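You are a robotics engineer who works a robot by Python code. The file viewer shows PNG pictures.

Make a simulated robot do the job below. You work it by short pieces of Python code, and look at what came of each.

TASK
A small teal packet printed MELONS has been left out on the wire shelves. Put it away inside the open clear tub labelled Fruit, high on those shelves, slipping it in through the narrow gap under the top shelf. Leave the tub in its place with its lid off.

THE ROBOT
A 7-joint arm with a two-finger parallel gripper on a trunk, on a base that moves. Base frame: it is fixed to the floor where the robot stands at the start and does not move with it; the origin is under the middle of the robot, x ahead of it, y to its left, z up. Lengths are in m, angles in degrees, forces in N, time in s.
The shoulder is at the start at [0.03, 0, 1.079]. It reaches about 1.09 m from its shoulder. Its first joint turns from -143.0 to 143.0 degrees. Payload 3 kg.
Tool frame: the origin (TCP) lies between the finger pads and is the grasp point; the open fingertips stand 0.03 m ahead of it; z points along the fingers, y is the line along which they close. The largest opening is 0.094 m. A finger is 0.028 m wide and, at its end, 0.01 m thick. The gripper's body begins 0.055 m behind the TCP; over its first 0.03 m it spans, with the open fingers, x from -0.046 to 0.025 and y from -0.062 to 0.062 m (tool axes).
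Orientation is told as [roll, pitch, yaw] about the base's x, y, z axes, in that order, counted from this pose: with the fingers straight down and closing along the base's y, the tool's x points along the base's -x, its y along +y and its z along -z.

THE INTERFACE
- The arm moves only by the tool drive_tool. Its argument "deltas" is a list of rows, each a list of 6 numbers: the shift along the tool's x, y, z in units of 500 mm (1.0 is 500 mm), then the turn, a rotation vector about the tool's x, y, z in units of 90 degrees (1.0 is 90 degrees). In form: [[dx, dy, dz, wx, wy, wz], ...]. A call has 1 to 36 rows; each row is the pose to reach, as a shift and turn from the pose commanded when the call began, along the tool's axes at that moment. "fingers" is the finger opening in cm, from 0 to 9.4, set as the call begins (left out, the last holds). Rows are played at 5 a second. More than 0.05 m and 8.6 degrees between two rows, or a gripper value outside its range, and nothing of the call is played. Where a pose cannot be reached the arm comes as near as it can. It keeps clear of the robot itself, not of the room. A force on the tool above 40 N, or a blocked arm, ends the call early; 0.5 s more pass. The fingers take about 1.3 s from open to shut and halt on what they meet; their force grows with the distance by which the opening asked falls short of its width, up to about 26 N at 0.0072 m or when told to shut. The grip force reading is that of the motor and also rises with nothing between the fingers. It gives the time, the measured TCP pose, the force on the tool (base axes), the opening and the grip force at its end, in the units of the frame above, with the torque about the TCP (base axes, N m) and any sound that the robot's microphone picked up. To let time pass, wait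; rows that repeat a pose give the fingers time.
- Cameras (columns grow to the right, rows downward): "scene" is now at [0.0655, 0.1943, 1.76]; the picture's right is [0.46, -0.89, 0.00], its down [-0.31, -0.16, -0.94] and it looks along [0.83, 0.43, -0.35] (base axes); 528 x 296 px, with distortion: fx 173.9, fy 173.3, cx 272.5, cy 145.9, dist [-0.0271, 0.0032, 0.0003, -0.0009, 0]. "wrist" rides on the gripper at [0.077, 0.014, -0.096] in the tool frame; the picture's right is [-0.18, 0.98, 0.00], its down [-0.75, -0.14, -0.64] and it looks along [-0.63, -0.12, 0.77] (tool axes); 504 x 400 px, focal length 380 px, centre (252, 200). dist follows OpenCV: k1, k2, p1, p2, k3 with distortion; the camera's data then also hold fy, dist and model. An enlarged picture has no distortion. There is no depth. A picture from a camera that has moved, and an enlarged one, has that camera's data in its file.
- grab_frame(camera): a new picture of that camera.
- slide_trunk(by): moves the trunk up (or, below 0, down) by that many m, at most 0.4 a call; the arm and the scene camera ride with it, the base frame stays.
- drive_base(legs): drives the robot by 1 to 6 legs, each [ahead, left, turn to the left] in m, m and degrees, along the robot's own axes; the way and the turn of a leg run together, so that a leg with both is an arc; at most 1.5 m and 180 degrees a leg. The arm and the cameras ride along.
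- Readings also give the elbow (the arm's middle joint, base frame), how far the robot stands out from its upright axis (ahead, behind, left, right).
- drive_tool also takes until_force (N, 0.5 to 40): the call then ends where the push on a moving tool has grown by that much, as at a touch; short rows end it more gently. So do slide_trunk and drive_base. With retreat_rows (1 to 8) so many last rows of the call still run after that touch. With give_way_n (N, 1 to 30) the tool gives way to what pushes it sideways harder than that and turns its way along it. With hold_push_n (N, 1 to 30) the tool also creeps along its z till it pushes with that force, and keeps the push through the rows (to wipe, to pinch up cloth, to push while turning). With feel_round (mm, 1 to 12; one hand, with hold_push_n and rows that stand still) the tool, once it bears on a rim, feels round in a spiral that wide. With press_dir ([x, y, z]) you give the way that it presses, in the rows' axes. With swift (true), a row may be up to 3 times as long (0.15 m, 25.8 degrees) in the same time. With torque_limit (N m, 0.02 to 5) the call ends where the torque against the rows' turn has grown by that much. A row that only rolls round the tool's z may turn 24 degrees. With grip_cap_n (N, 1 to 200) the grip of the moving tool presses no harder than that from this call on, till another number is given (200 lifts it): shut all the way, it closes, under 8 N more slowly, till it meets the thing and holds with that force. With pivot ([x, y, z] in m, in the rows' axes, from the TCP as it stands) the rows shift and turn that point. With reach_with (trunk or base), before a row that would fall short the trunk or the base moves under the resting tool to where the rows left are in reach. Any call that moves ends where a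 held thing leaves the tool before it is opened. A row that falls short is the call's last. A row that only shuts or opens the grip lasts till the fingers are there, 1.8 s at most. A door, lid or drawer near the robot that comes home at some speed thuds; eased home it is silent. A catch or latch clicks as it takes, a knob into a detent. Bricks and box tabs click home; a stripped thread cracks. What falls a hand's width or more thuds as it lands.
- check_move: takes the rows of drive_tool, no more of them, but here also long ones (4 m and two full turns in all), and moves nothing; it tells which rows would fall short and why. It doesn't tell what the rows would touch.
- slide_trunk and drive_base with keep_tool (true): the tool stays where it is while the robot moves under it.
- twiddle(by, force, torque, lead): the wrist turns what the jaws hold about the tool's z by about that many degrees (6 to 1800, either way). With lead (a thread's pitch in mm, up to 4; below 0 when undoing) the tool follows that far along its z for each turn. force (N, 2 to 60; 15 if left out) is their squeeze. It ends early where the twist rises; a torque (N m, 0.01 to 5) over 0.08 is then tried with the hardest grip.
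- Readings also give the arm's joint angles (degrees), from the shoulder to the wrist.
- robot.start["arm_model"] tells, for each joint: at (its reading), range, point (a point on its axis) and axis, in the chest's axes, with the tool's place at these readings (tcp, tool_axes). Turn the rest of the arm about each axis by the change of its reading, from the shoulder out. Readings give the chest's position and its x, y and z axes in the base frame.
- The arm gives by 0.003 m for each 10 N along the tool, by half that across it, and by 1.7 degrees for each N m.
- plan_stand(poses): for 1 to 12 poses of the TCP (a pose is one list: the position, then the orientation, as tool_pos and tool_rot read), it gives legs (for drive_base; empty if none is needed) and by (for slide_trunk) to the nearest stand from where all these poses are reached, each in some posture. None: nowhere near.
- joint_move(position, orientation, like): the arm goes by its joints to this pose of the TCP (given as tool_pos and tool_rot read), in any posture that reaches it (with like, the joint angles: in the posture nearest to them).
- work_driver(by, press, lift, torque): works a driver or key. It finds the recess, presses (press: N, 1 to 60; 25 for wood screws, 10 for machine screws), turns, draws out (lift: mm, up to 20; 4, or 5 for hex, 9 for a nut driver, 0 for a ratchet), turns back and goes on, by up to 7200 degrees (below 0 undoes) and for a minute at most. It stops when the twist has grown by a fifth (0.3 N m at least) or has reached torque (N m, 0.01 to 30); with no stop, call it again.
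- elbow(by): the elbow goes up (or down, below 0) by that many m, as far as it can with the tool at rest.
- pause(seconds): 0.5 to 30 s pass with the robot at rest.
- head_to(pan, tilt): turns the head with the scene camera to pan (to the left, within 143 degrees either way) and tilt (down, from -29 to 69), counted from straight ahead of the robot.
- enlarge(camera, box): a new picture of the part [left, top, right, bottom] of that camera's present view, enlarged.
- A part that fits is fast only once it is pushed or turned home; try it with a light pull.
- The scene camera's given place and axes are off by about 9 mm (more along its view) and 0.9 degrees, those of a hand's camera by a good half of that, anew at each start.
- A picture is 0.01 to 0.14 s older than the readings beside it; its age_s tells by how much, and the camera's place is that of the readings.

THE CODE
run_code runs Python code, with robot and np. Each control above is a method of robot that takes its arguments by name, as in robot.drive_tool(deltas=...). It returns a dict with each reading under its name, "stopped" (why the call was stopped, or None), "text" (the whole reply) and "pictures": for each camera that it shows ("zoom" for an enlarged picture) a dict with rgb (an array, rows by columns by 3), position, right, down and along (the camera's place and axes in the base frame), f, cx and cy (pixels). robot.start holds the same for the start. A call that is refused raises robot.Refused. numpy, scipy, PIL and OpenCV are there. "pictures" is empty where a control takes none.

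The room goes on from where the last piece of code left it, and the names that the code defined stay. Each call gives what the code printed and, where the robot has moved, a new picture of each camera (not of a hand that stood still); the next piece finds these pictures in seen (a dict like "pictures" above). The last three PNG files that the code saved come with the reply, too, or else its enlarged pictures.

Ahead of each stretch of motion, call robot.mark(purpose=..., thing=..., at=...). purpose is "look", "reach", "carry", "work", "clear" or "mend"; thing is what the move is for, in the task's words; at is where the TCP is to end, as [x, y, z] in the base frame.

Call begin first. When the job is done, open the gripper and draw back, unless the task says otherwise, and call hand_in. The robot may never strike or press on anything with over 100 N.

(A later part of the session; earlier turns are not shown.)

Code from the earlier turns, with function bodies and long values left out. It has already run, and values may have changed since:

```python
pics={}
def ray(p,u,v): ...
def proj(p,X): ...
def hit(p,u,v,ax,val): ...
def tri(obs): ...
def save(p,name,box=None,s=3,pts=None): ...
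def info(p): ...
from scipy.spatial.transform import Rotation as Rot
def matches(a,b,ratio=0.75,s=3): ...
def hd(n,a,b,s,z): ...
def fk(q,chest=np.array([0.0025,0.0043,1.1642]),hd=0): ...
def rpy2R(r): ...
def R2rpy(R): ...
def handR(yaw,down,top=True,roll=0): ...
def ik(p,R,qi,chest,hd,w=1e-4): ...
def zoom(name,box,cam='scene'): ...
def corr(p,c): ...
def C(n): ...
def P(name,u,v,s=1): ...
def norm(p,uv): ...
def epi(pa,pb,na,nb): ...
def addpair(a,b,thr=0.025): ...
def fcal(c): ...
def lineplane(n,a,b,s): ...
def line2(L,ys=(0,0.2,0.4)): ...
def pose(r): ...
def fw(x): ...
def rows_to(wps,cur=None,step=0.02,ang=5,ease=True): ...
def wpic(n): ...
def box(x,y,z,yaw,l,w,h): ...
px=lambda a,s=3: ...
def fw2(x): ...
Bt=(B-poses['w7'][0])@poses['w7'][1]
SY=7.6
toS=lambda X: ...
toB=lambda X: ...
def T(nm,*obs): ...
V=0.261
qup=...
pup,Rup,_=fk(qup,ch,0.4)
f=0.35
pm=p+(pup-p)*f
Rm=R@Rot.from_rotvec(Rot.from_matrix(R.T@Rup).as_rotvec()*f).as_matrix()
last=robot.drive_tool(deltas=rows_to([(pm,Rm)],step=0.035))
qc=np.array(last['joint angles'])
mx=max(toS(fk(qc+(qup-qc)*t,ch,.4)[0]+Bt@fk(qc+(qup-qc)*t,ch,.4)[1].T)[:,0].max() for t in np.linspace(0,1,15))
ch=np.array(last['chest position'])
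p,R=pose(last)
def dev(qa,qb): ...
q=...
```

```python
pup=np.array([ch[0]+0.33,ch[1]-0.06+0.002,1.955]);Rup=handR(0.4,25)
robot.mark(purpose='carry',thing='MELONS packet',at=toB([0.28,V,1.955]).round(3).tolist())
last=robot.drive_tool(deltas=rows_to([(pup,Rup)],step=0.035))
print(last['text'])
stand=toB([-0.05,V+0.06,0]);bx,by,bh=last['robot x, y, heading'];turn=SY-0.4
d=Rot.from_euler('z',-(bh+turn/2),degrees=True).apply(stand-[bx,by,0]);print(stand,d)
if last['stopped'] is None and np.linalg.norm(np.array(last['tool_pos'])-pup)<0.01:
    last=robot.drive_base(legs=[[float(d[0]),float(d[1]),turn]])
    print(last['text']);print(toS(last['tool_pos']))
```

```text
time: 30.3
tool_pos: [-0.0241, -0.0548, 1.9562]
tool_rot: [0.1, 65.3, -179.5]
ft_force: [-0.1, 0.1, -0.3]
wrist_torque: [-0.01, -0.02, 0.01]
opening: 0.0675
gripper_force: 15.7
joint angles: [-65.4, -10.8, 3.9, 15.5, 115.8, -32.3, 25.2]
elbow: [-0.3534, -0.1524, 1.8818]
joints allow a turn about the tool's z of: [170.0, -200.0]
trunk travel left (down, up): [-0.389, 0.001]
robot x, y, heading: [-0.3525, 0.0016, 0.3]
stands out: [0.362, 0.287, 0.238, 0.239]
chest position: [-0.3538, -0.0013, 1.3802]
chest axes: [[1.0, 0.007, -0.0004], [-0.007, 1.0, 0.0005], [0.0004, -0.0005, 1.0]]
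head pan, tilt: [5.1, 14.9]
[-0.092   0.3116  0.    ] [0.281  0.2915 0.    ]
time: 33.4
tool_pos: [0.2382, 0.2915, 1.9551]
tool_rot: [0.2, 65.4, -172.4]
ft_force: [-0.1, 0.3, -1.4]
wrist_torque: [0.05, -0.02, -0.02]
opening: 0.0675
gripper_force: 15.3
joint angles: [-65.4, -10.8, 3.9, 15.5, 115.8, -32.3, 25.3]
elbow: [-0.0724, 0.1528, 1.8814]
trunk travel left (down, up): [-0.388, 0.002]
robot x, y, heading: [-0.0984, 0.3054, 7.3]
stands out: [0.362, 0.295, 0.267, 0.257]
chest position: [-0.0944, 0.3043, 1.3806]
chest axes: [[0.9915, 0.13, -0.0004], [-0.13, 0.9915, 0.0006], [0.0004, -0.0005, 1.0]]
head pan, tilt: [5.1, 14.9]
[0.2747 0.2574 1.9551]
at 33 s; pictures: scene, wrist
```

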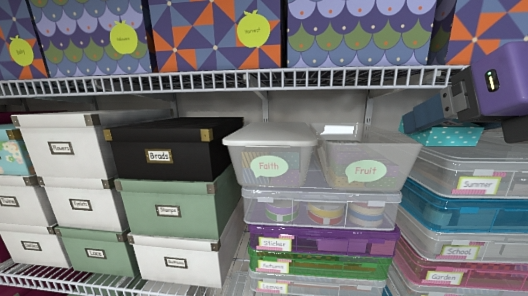

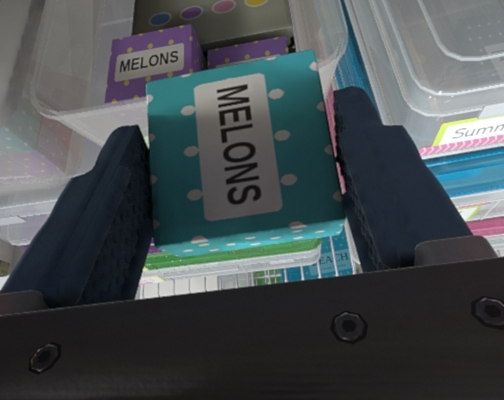

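```python
def boxS(u0,u1,v0,v1,z0,z1):
    t=np.array([[u1,v1,z1],[u1,v0,z1],[u0,v0,z1],[u0,v1,z1]]);return toB(np.r_[t,t-[0,0,z1-z0]])
RSt=boxS(.404,.466,.2295,.292,1.789,1.842);LSt=boxS(.4032,.4655,.2975,.3597,1.789,1.869)
rimP=toB([[0.371,v,1.898] for v in np.linspace(0.22,0.365,5)]+[[u,0.196,1.898] for u in(0.4,0.45,0.5)]+[[u,0.389,1.898] for u in(0.4,0.45,0.5)])
def handpts():
    p,R=pose(last);o=last['opening']/2
    h=np.array([[0.014,-o-.01,0.03],[-0.014,-o-.01,0.03],[0.025,-0.062,-0.055],[-0.046,-0.062,-0.055],[-0.046,0.062,-0.055],[-0.046,-0.062,-0.085],[0.077,0.014,-0.096]])
    return p+np.r_[Bt,h]@R.T
wpic('w10');pics['s10']=robot.grab_frame(camera='scene')['pictures']['scene']
zoom('z10h',[310,20,528,200]);zoom('z10t',[305,115,435,200])
allp=np.r_[RSt,LSt,rimP]
save(pics['w10'],'a.png',s=3,pts=proj(C('w10'),np.r_[RSt[:4],LSt[:4],rimP]))
save(pics['z10h'],'b.png',s=3,pts=proj(C('z10h'),np.r_[allp,handpts()]))
save(pics['z10t'],'c.png',s=3,pts=proj(C('z10t'),np.r_[allp,handpts()]))
```

```text
at 33 s; pictures: a.png, b.png, c.png
```

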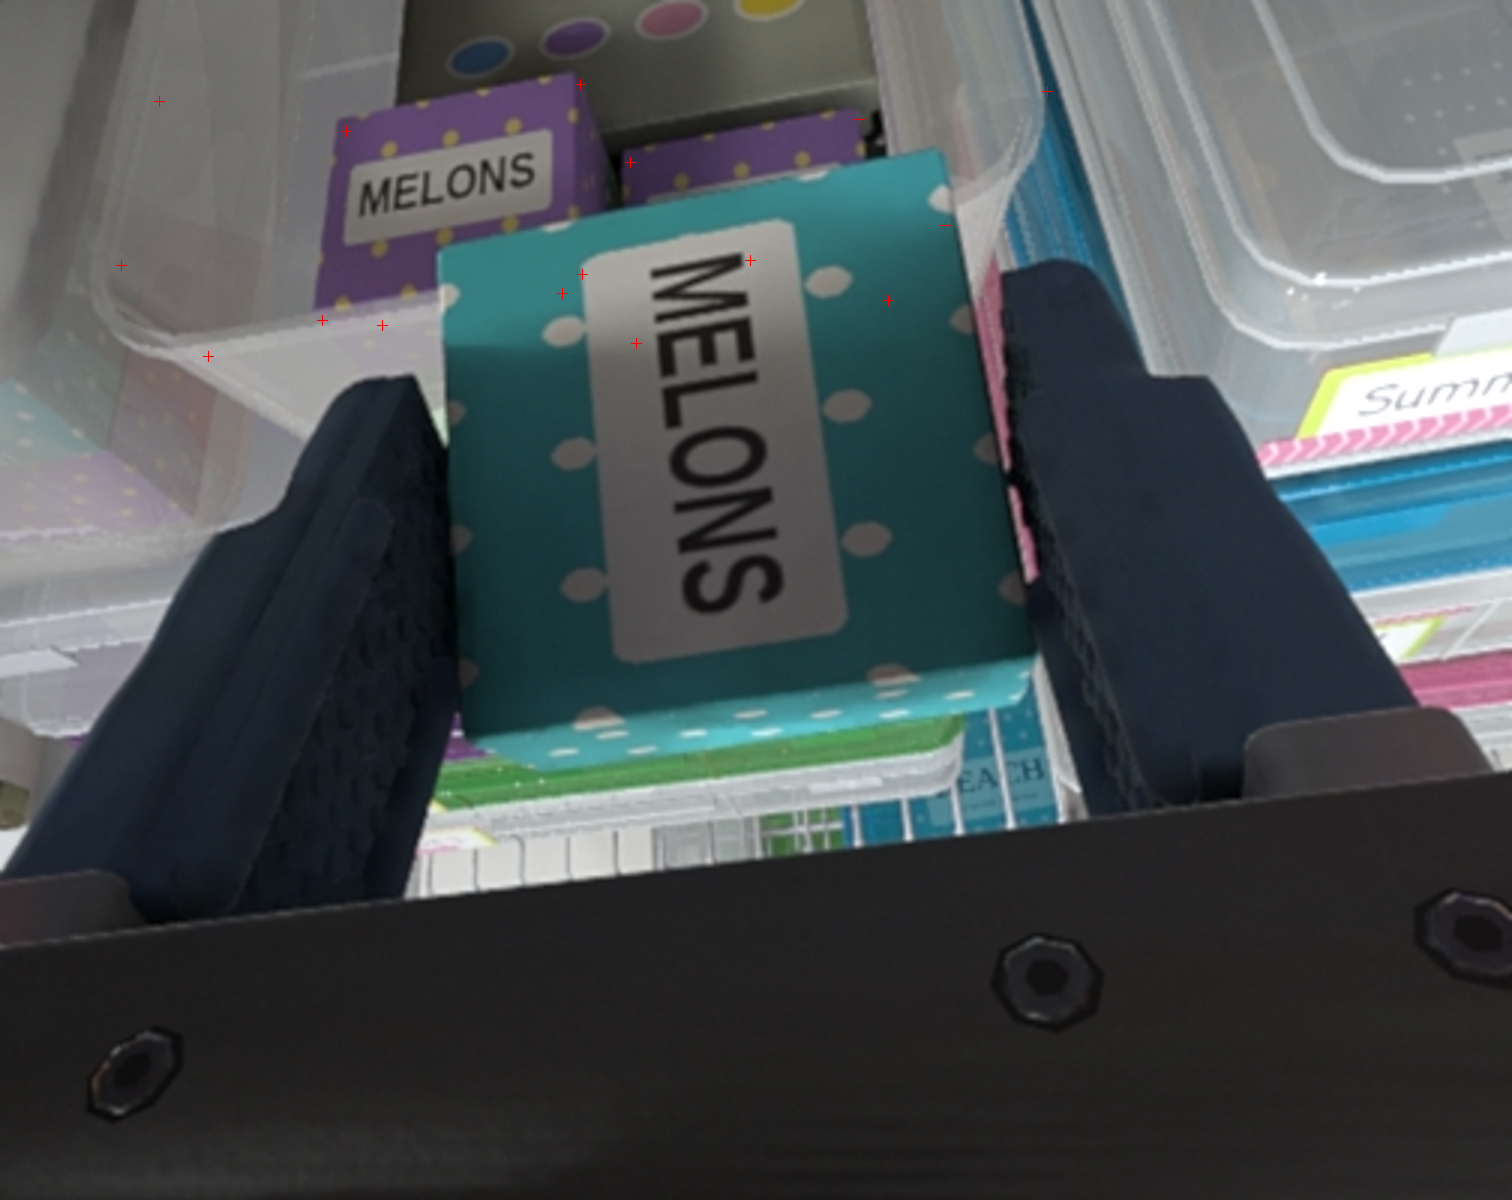

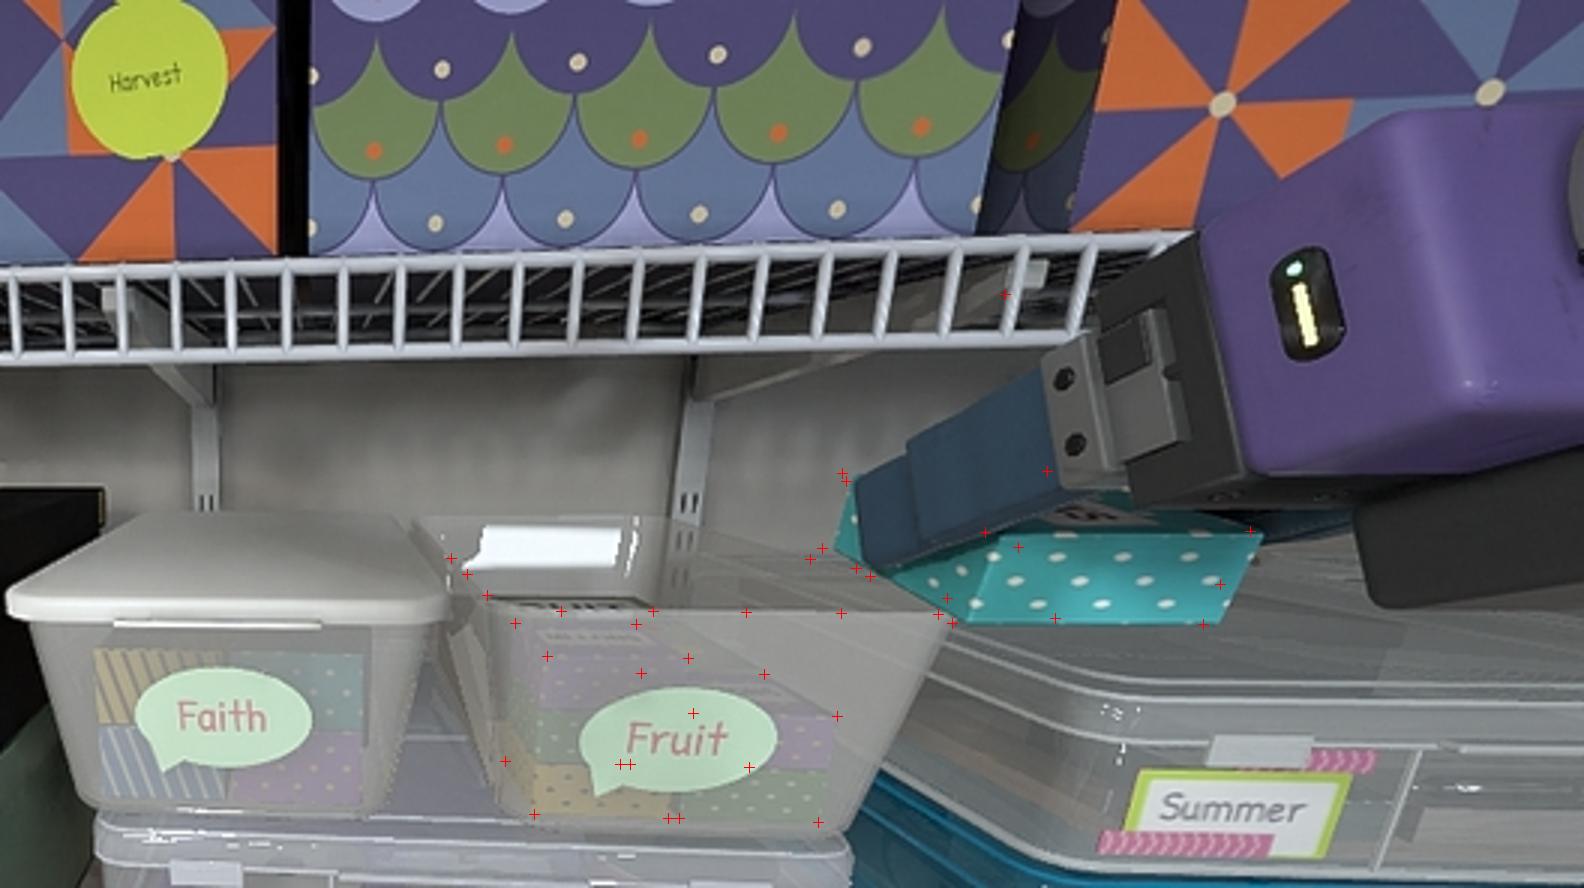

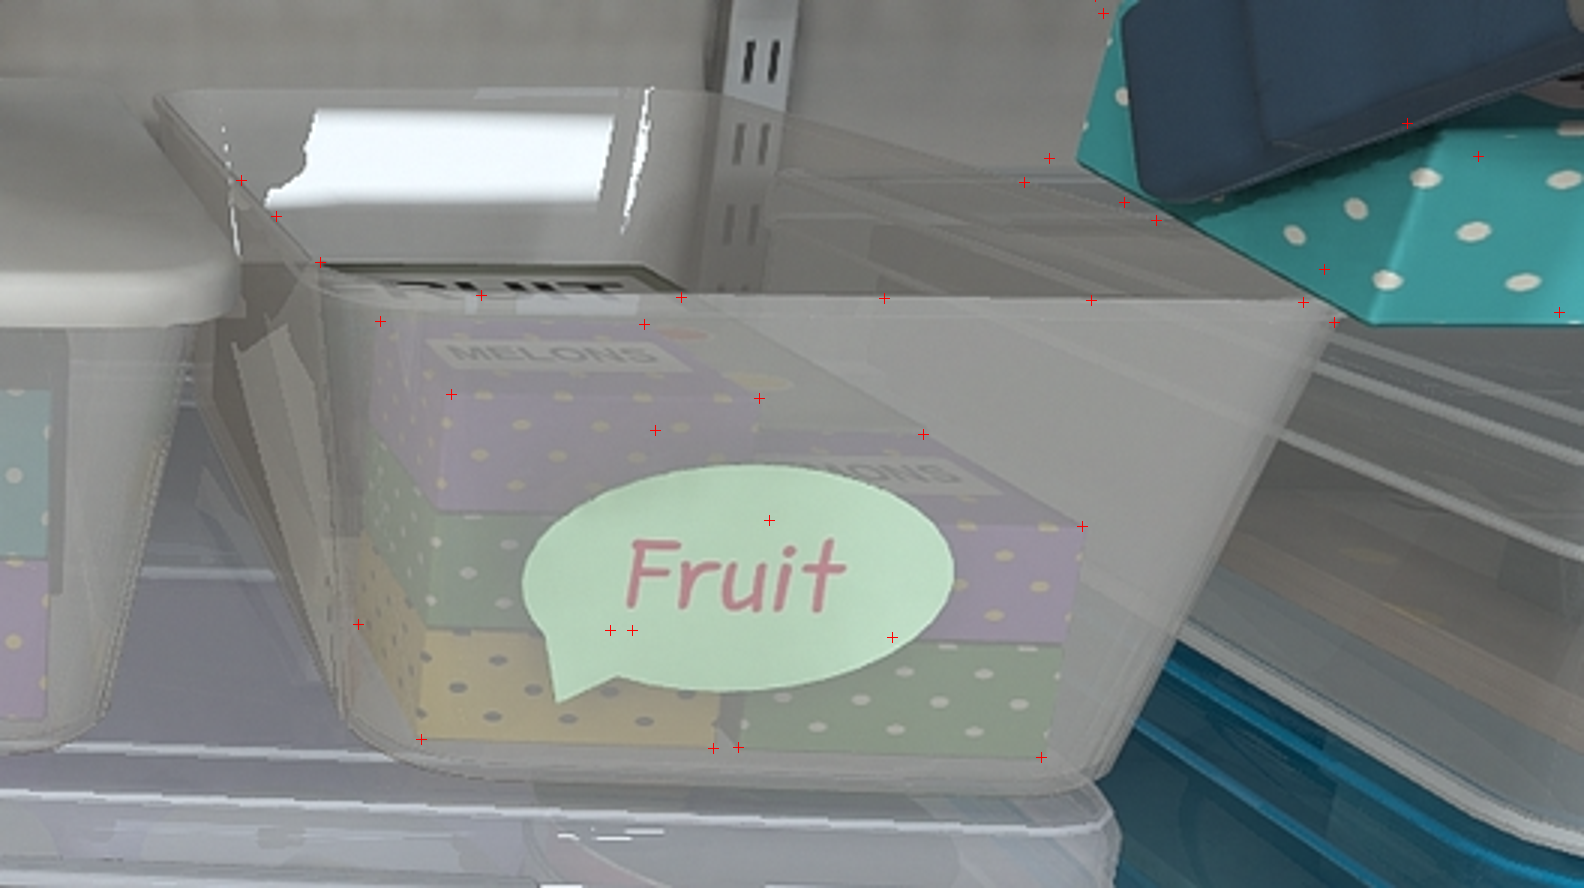

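```python
V=0.263
w=[(toB([u,V,z]),handR(SY,th)) for u,z,th in[(0.385,1.952,25),(0.405,1.94,29),(0.414,1.92,35)]]
rows=rows_to(w,step=0.016,ang=3);cm=robot.check_move(deltas=rows)['text'];print(len(rows),cm)
if 'every row' in cm:
    robot.mark(purpose='carry',thing='MELONS packet into the Fruit tub',at=toB([0.414,V,1.902]).round(3).tolist())
    last=robot.drive_tool(deltas=rows)
    print(last['text']);print(toS(last['tool_pos']))
    wpic('w11');zoom('z11t',[305,85,455,200])
    save(pics['w11'],'a.png',s=3,pts=proj(C('w11'),np.r_[RSt[:4],LSt[:4],rimP]))
    save(pics['z11t'],'b.png',s=3,pts=proj(C('z11t'),handpts()))
```

```text
14 every row is in reach
time: 37.3
tool_pos: [0.3757, 0.3156, 1.9197]
tool_rot: [0.2, 54.7, -172.0]
ft_force: [-0.2, 0.2, -0.4]
wrist_torque: [0.01, 0.03, 0.01]
opening: 0.0675
gripper_force: 15.2
joint angles: [-65.6, -4.7, 12.2, 8.7, 108.4, -32.3, 11.2]
elbow: [0.0409, 0.2275, 1.8957]
joints allow a turn about the tool's z of: [170.0, -190.0]
trunk travel left (down, up): [-0.388, 0.002]
robot x, y, heading: [-0.0983, 0.3051, 7.3]
stands out: [0.501, 0.295, 0.267, 0.257]
chest position: [-0.0943, 0.3041, 1.3807]
chest axes: [[0.9915, 0.13, -0.001], [-0.13, 0.9915, 0.0002], [0.0011, 0.0, 1.0]]
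head pan, tilt: [5.1, 14.9]
[0.4141 0.2631 1.9197]
at 37 s; pictures: scene, wrist, a.png, b.png
```

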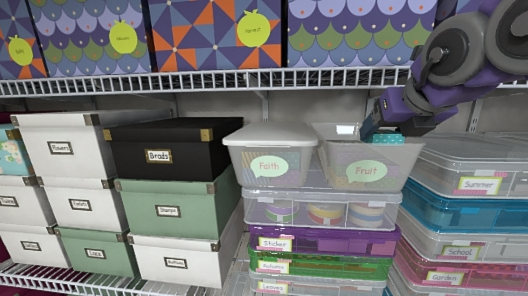

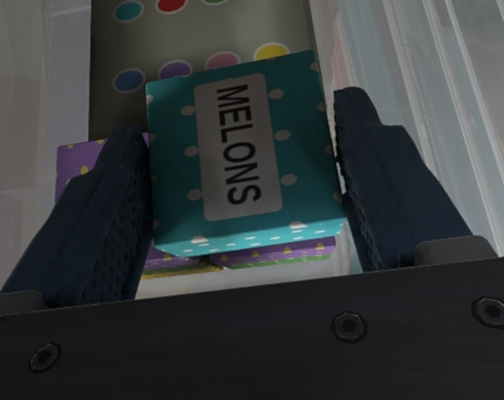

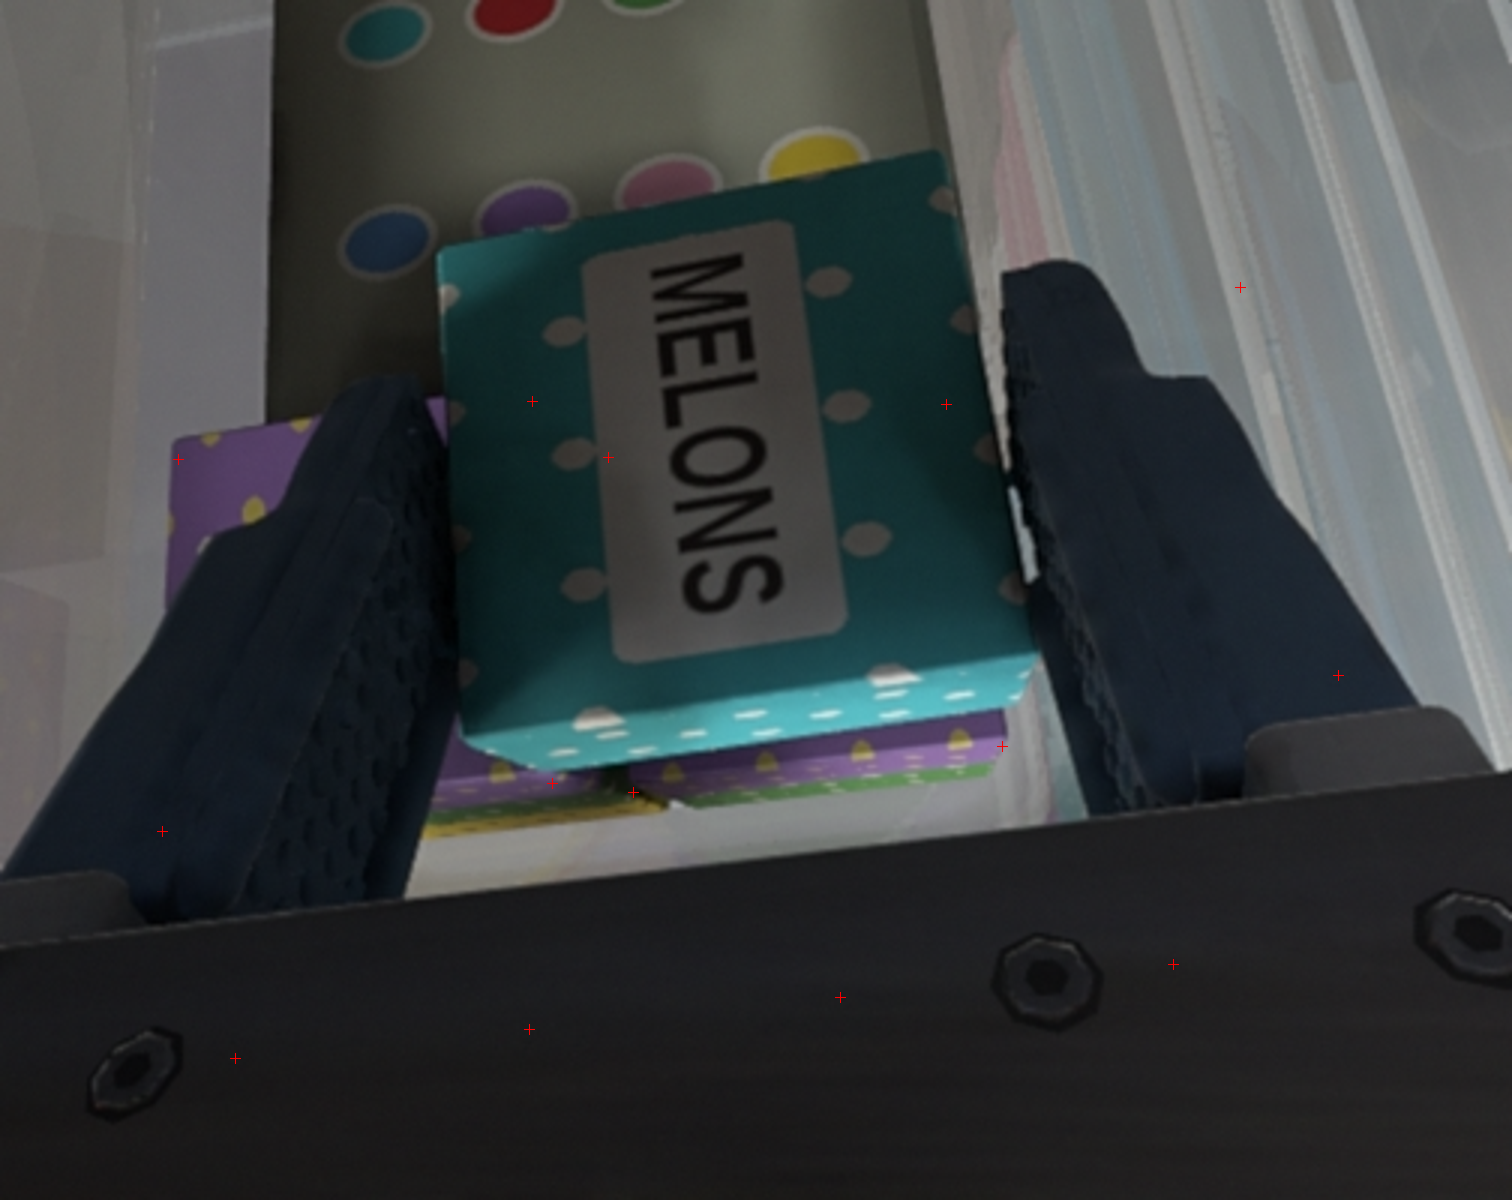

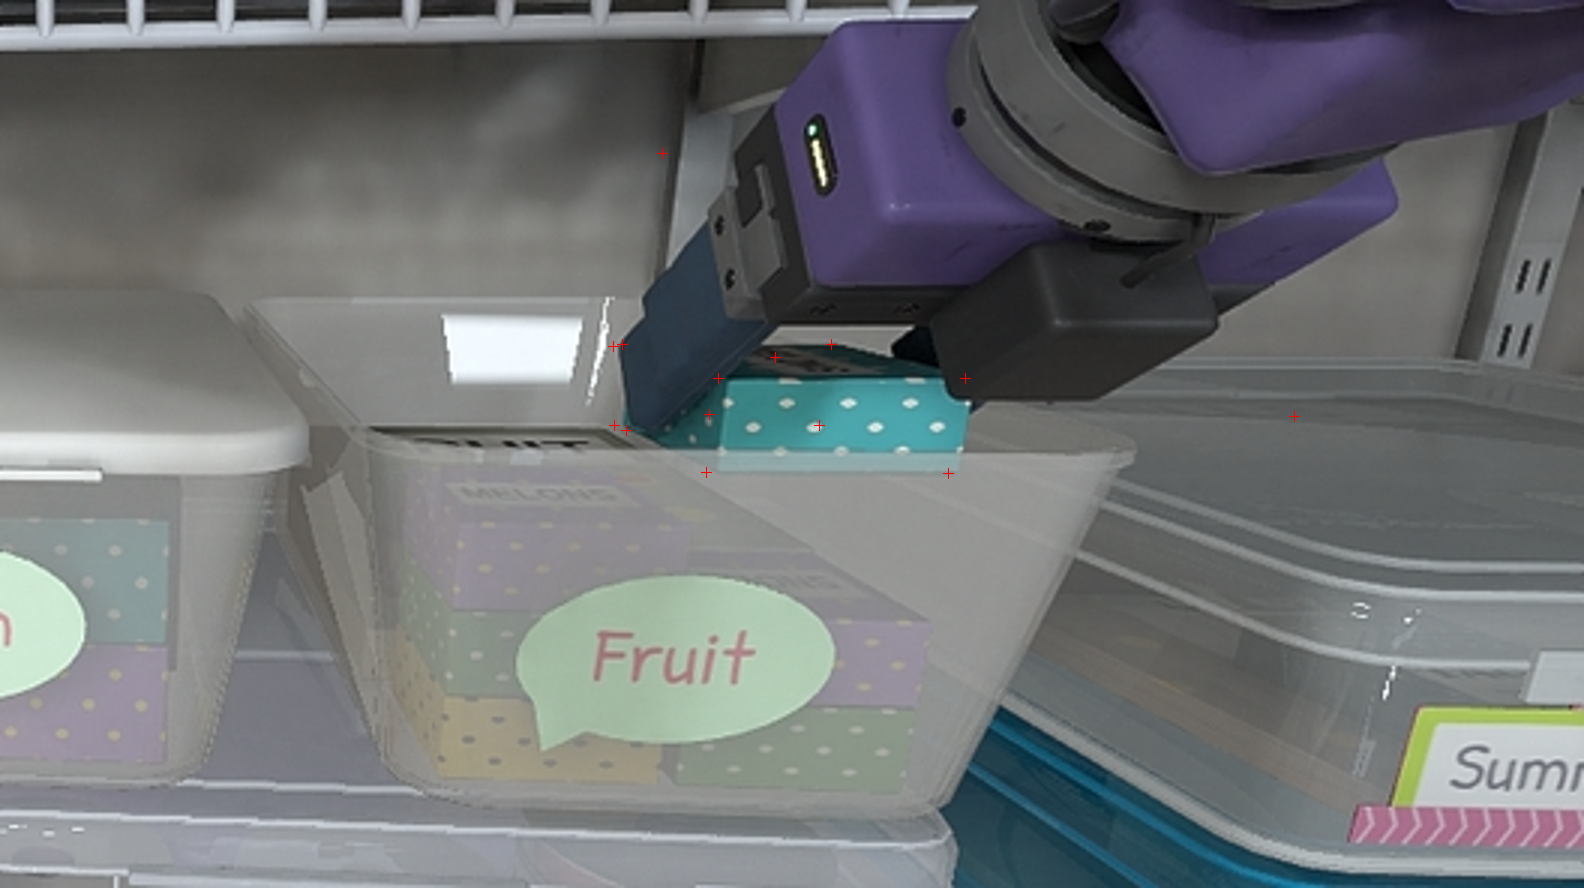

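```python
p,R=pose(last)
def toolhit(n,u,v,x):
    o,d=ray(*P(n,u,v,3));o=(o-p)@R;d=d@R;return o+d*(x-o[0])/d[0]
for uv in[(1100,268),(1148,372),(1210,378),(1280,500),(1420,705),(218,535),(345,385)]: print(uv,toolhit('w11',*uv,0.014))
print(toS(p+Bt@R.T))
print('left stack near right',toS(hit(*P('w11',553,770,3),2,1.869)),'far left',toS(hit(*P('w11',172,439,3),2,1.869)),'right stack',toS(hit(*P('w11',1007,737,3),2,1.842)),toS(hit(*P('w11',630,783,3),2,1.842)))
print('rim right',toS(hit(*P('w11',1130,20,3),2,1.898)),toS(hit(*P('w11',1170,20,3),2,1.898)),toS(hit(*P('w11',1222,340,3),2,1.898)),toS(hit(*P('w11',1262,340,3),2,1.898)))
```

```text
(1100, 268) [0.014  0.0471 0.0296]
(1148, 372) [0.014  0.0459 0.0051]
(1210, 378) [0.014  0.0509 0.0022]
(1280, 500) [ 0.014   0.0501 -0.0182]
(1420, 705) [ 0.014   0.0505 -0.0417]
(218, 535) [ 0.014  -0.0492  0.0024]
(345, 385) [ 0.014  -0.0444  0.0332]
[[0.4674 0.296  1.9109]
 [0.4682 0.2322 1.9111]
 [0.4045 0.2314 1.9116]
 [0.4036 0.2952 1.9114]
 [0.4672 0.2959 1.8844]
 [0.468  0.2321 1.8846]
 [0.4043 0.2313 1.8851]
 [0.4034 0.2951 1.885 ]]
left stack near right [0.4051 0.2972 1.869 ] far left [0.4694 0.361  1.869 ] right stack [0.4054 0.2285 1.842 ] [0.4055 0.2923 1.842 ]
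rim right [0.4924 0.2014 1.898 ] [0.4912 0.1964 1.898 ] [0.4432 0.1996 1.898 ] [0.4423 0.195  1.898 ]
at 37 s; pictures: none, as the robot has not moved
```

```python
V=0.2602
pf=toB([0.4145,V,1.9012]);Rf=handR(SY-0.2,35.3)
rows=rows_to([(toB([0.4143,V,1.911]),Rf),(pf,Rf)],step=0.005,ease=False)
robot.mark(purpose='carry',thing='MELONS packet into the Fruit tub',at=pf.round(3).tolist())
last=robot.drive_tool(deltas=rows,until_force=3)
print(last['text']);print(toS(last['tool_pos']))
p,R=pose(last);print(toS(p+Bt@R.T))
wpic('w12');zoom('z12t',[305,100,440,200])
save(pics['w12'],'a.png',s=3,pts=proj(C('w12'),np.r_[RSt[:4],LSt[:4],rimP]))
save(pics['z12t'],'b.png',s=3,pts=proj(C('z12t'),rimP[:5]))
```

```text
time: 38.7
tool_pos: [0.3761, 0.3124, 1.9018]
tool_rot: [-0.4, 54.7, -173.0]
ft_force: [0.2, -0.4, -1.5]
wrist_torque: [-0.01, -0.02, -0.02]
opening: 0.0675
gripper_force: 15.0
joint angles: [-63.5, -6.1, 13.2, 11.1, 107.7, -31.5, 16.2]
elbow: [0.0364, 0.2077, 1.8845]
joints allow a turn about the tool's z of: [160.0, -190.0]
trunk travel left (down, up): [-0.388, 0.002]
robot x, y, heading: [-0.0984, 0.3051, 7.3]
stands out: [0.501, 0.295, 0.267, 0.257]
chest position: [-0.0942, 0.3041, 1.3807]
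chest axes: [[0.9915, 0.13, -0.0011], [-0.13, 0.9915, 0.0002], [0.0011, 0.0, 1.0]]
head pan, tilt: [5.1, 14.9]
[0.4141 0.2599 1.9018]
[[0.4676 0.2924 1.8932]
 [0.4679 0.2285 1.893 ]
 [0.4042 0.2283 1.8935]
 [0.4039 0.2921 1.8937]
 [0.4674 0.2925 1.8667]
 [0.4677 0.2286 1.8665]
 [0.4039 0.2284 1.867 ]
 [0.4037 0.2922 1.8672]]
at 39 s; pictures: scene, wrist, a.png, b.png
```

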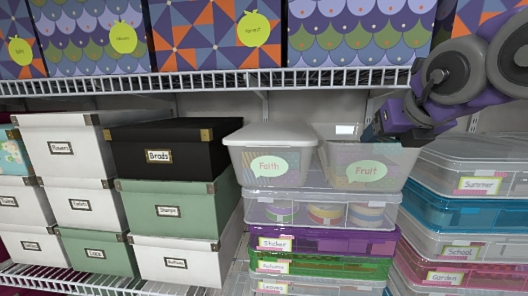

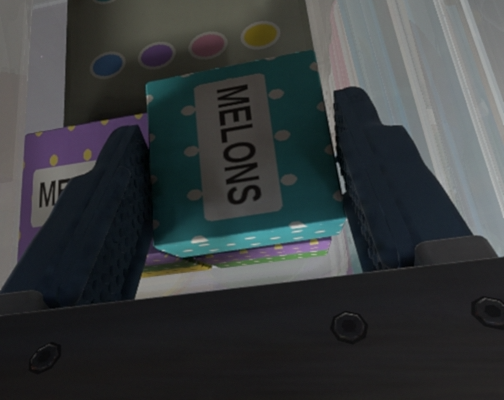

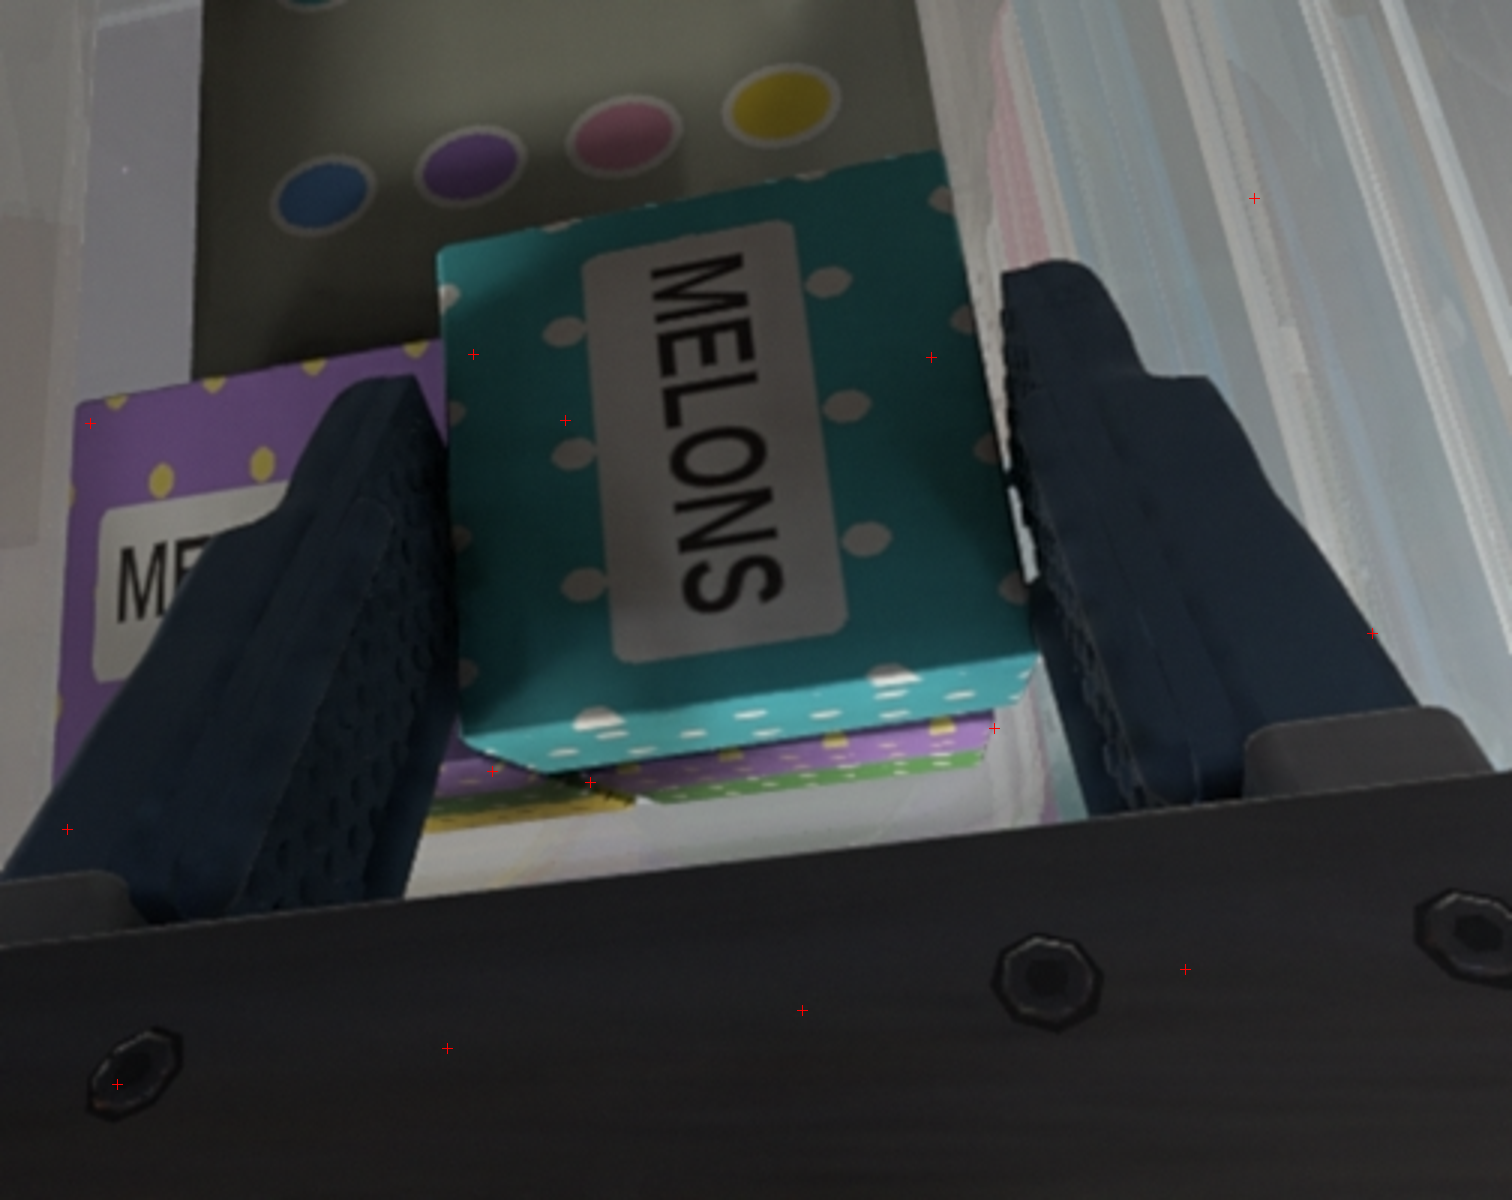

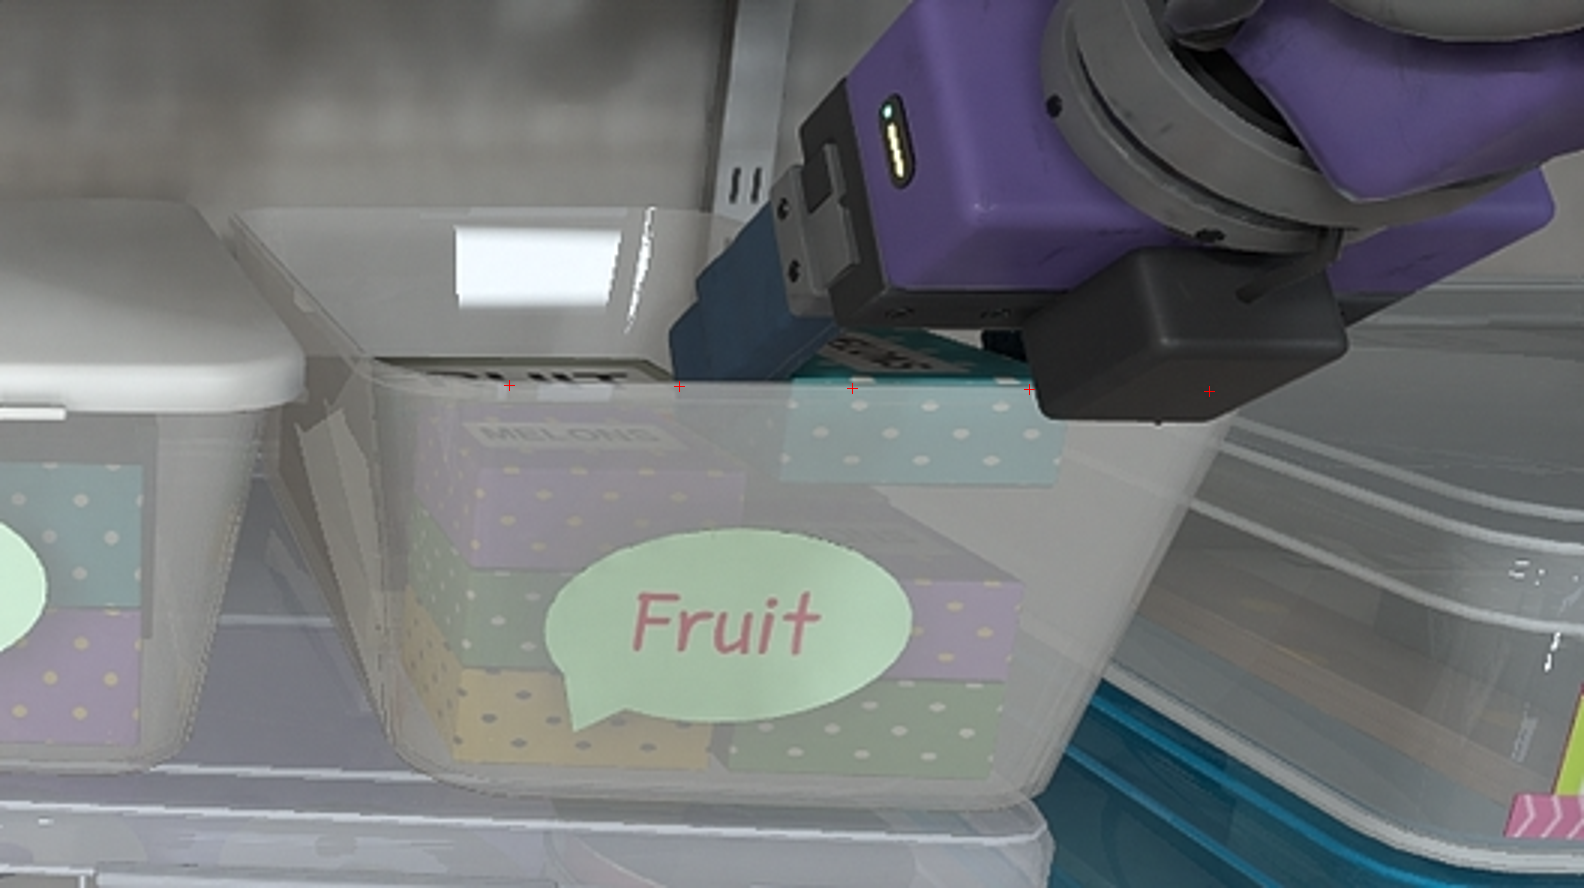

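```python
robot.mark(purpose='clear',thing='MELONS packet',at=pf.round(3).tolist())
last=robot.drive_tool(deltas=[[0]*6],fingers=7.35)
print(last['text'])
wpic('w13');zoom('z13t',[305,100,440,200])
save(pics['z13t'],'b.png',s=3,pts=proj(C('z13t'),rimP[:5]))
```

```text
time: 39.5
tool_pos: [0.3759, 0.3126, 1.9015]
tool_rot: [-0.4, 54.6, -173.1]
ft_force: [-0.2, -0.2, 0.1]
mean force: [-0.23, -0.05, -0.32]
wrist_torque: [-0.01, 0.03, 0.01]
opening: 0.0735
gripper_force: 0.1
joint angles: [-63.5, -6.1, 13.2, 11.1, 107.7, -31.5, 16.3]
elbow: [0.0364, 0.2077, 1.8845]
joints allow a turn about the tool's z of: [160.0, -190.0]
trunk travel left (down, up): [-0.388, 0.002]
robot x, y, heading: [-0.0984, 0.3051, 7.3]
stands out: [0.501, 0.295, 0.267, 0.257]
chest position: [-0.0943, 0.304, 1.3807]
chest axes: [[0.9915, 0.13, -0.0011], [-0.13, 0.9915, 0.0002], [0.0011, -0.0001, 1.0]]
head pan, tilt: [5.1, 14.9]
at 40 s; pictures: scene, wrist, b.png
```

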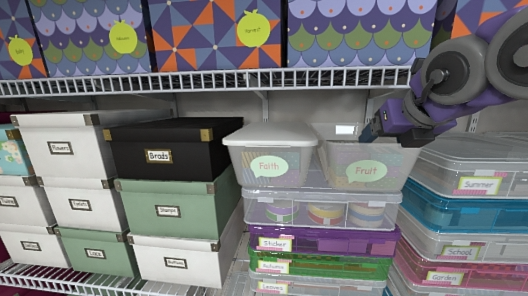

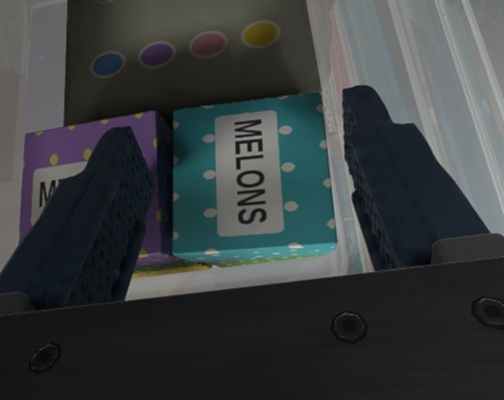

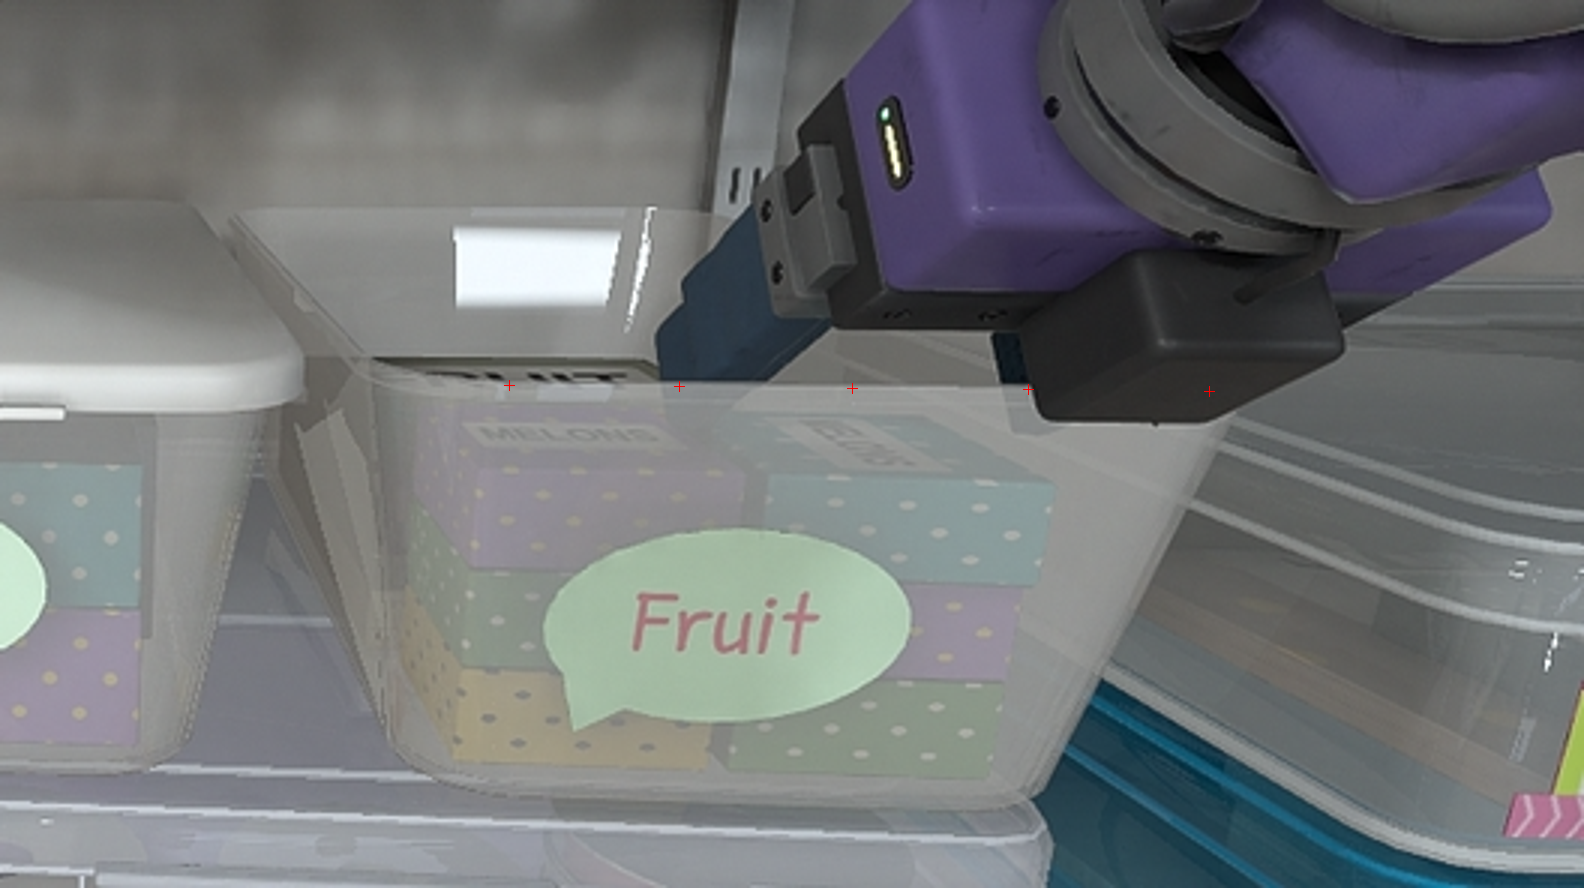

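```python
w=[(toB([u,0.262,z]),handR(SY,th)) for u,z,th in[(0.413,1.92,34),(0.403,1.941,29),(0.38,1.952,25),(0.25,1.955,22)]]
cm=robot.check_move(deltas=rows_to(w,step=0.018,ang=4))['text'];print(cm)
if 'every row' in cm:
    robot.mark(purpose='clear',thing='Fruit tub',at=w[-1][0].round(3).tolist())
    last=robot.drive_tool(deltas=rows_to(w[:3],step=0.016,ang=4))
    print(last['stopped'],toS(last['tool_pos']),last['ft_force'])
    if last['stopped'] is None:
        last=robot.drive_tool(deltas=rows_to(w[3:],step=0.025),fingers=9.4)
    print(last['text'])
    zoom('z14t',[305,115,435,200])
    save(pics['z14t'],'b.png',s=3,pts=proj(C('z14t'),allp))
```

```text
every row is in reach
None [0.3803 0.262  1.9527] [-0.3, 1.1, 0.5]
time: 43.7
tool_pos: [0.2133, 0.2937, 1.9535]
tool_rot: [-0.9, 67.9, -173.5]
ft_force: [-0.8, -0.8, 0.1]
wrist_torque: [-0.01, -0.03, 0.01]
opening: 0.0939
gripper_force: 0.1
joint angles: [-66.6, -12.0, 1.9, 17.2, 117.5, -31.8, 29.8]
elbow: [-0.0957, 0.1458, 1.8761]
joints allow a turn about the tool's z of: [170.0, -210.0]
trunk travel left (down, up): [-0.388, 0.002]
robot x, y, heading: [-0.0984, 0.3051, 7.3]
stands out: [0.339, 0.295, 0.267, 0.257]
chest position: [-0.0948, 0.3039, 1.3802]
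chest axes: [[0.9915, 0.13, -0.0003], [-0.13, 0.9915, 0.0005], [0.0004, -0.0005, 1.0]]
head pan, tilt: [5.1, 14.9]
at 44 s; pictures: scene, wrist, b.png
```

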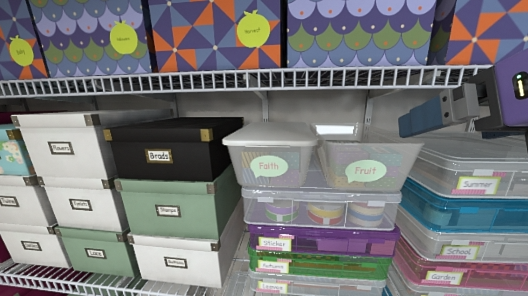

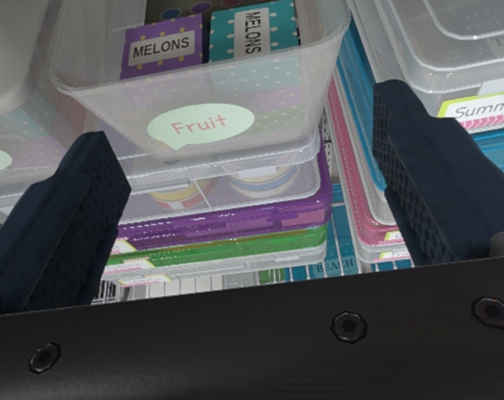

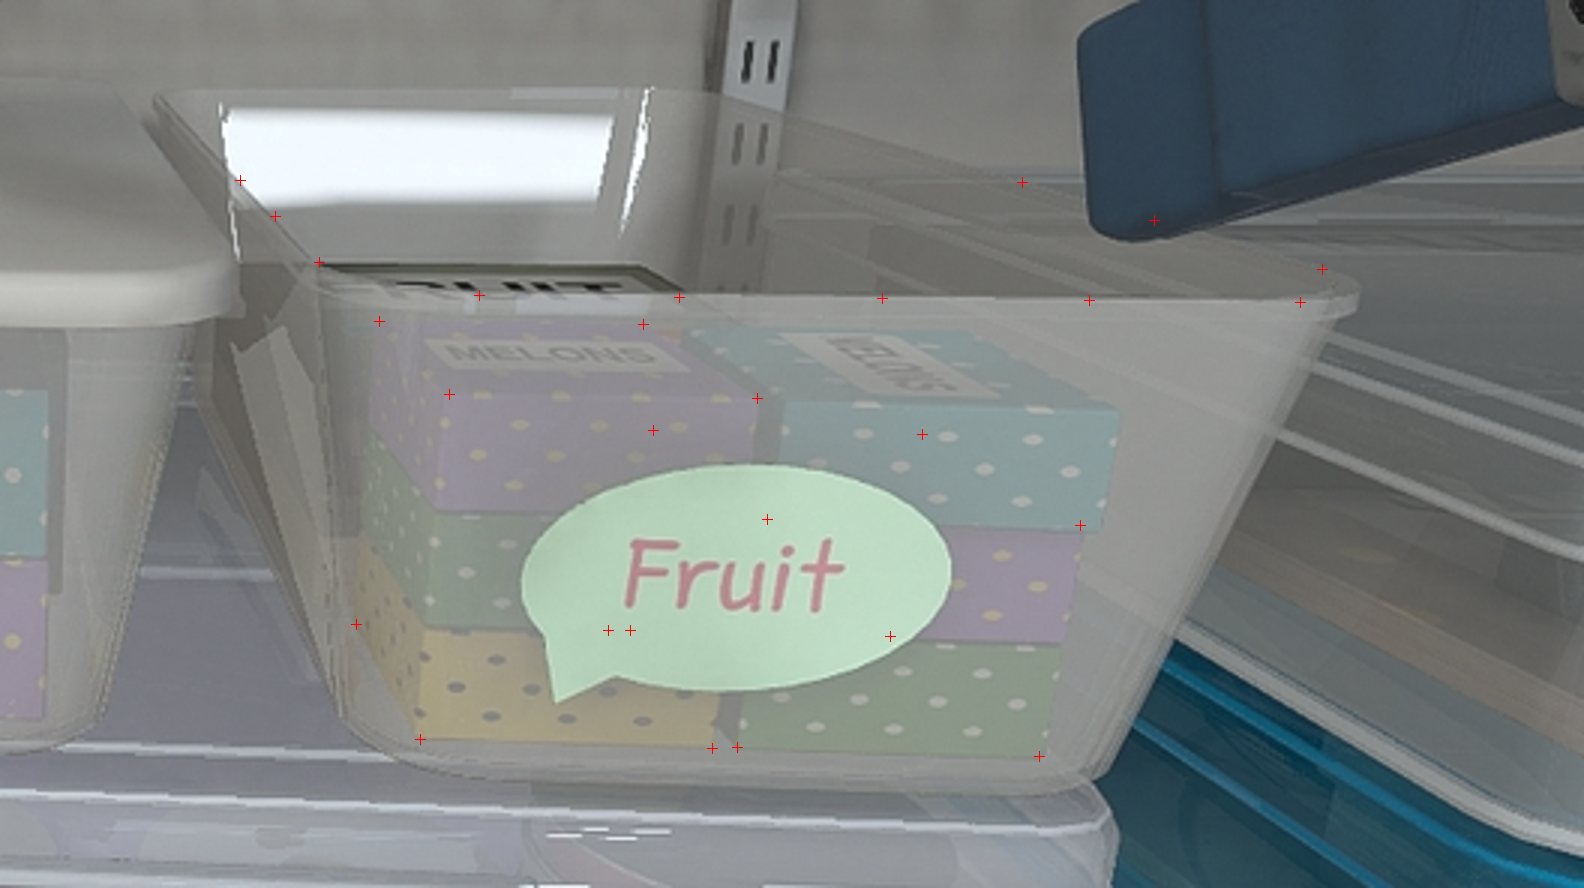

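Request:
hand_in()

```text
Handed in.
```

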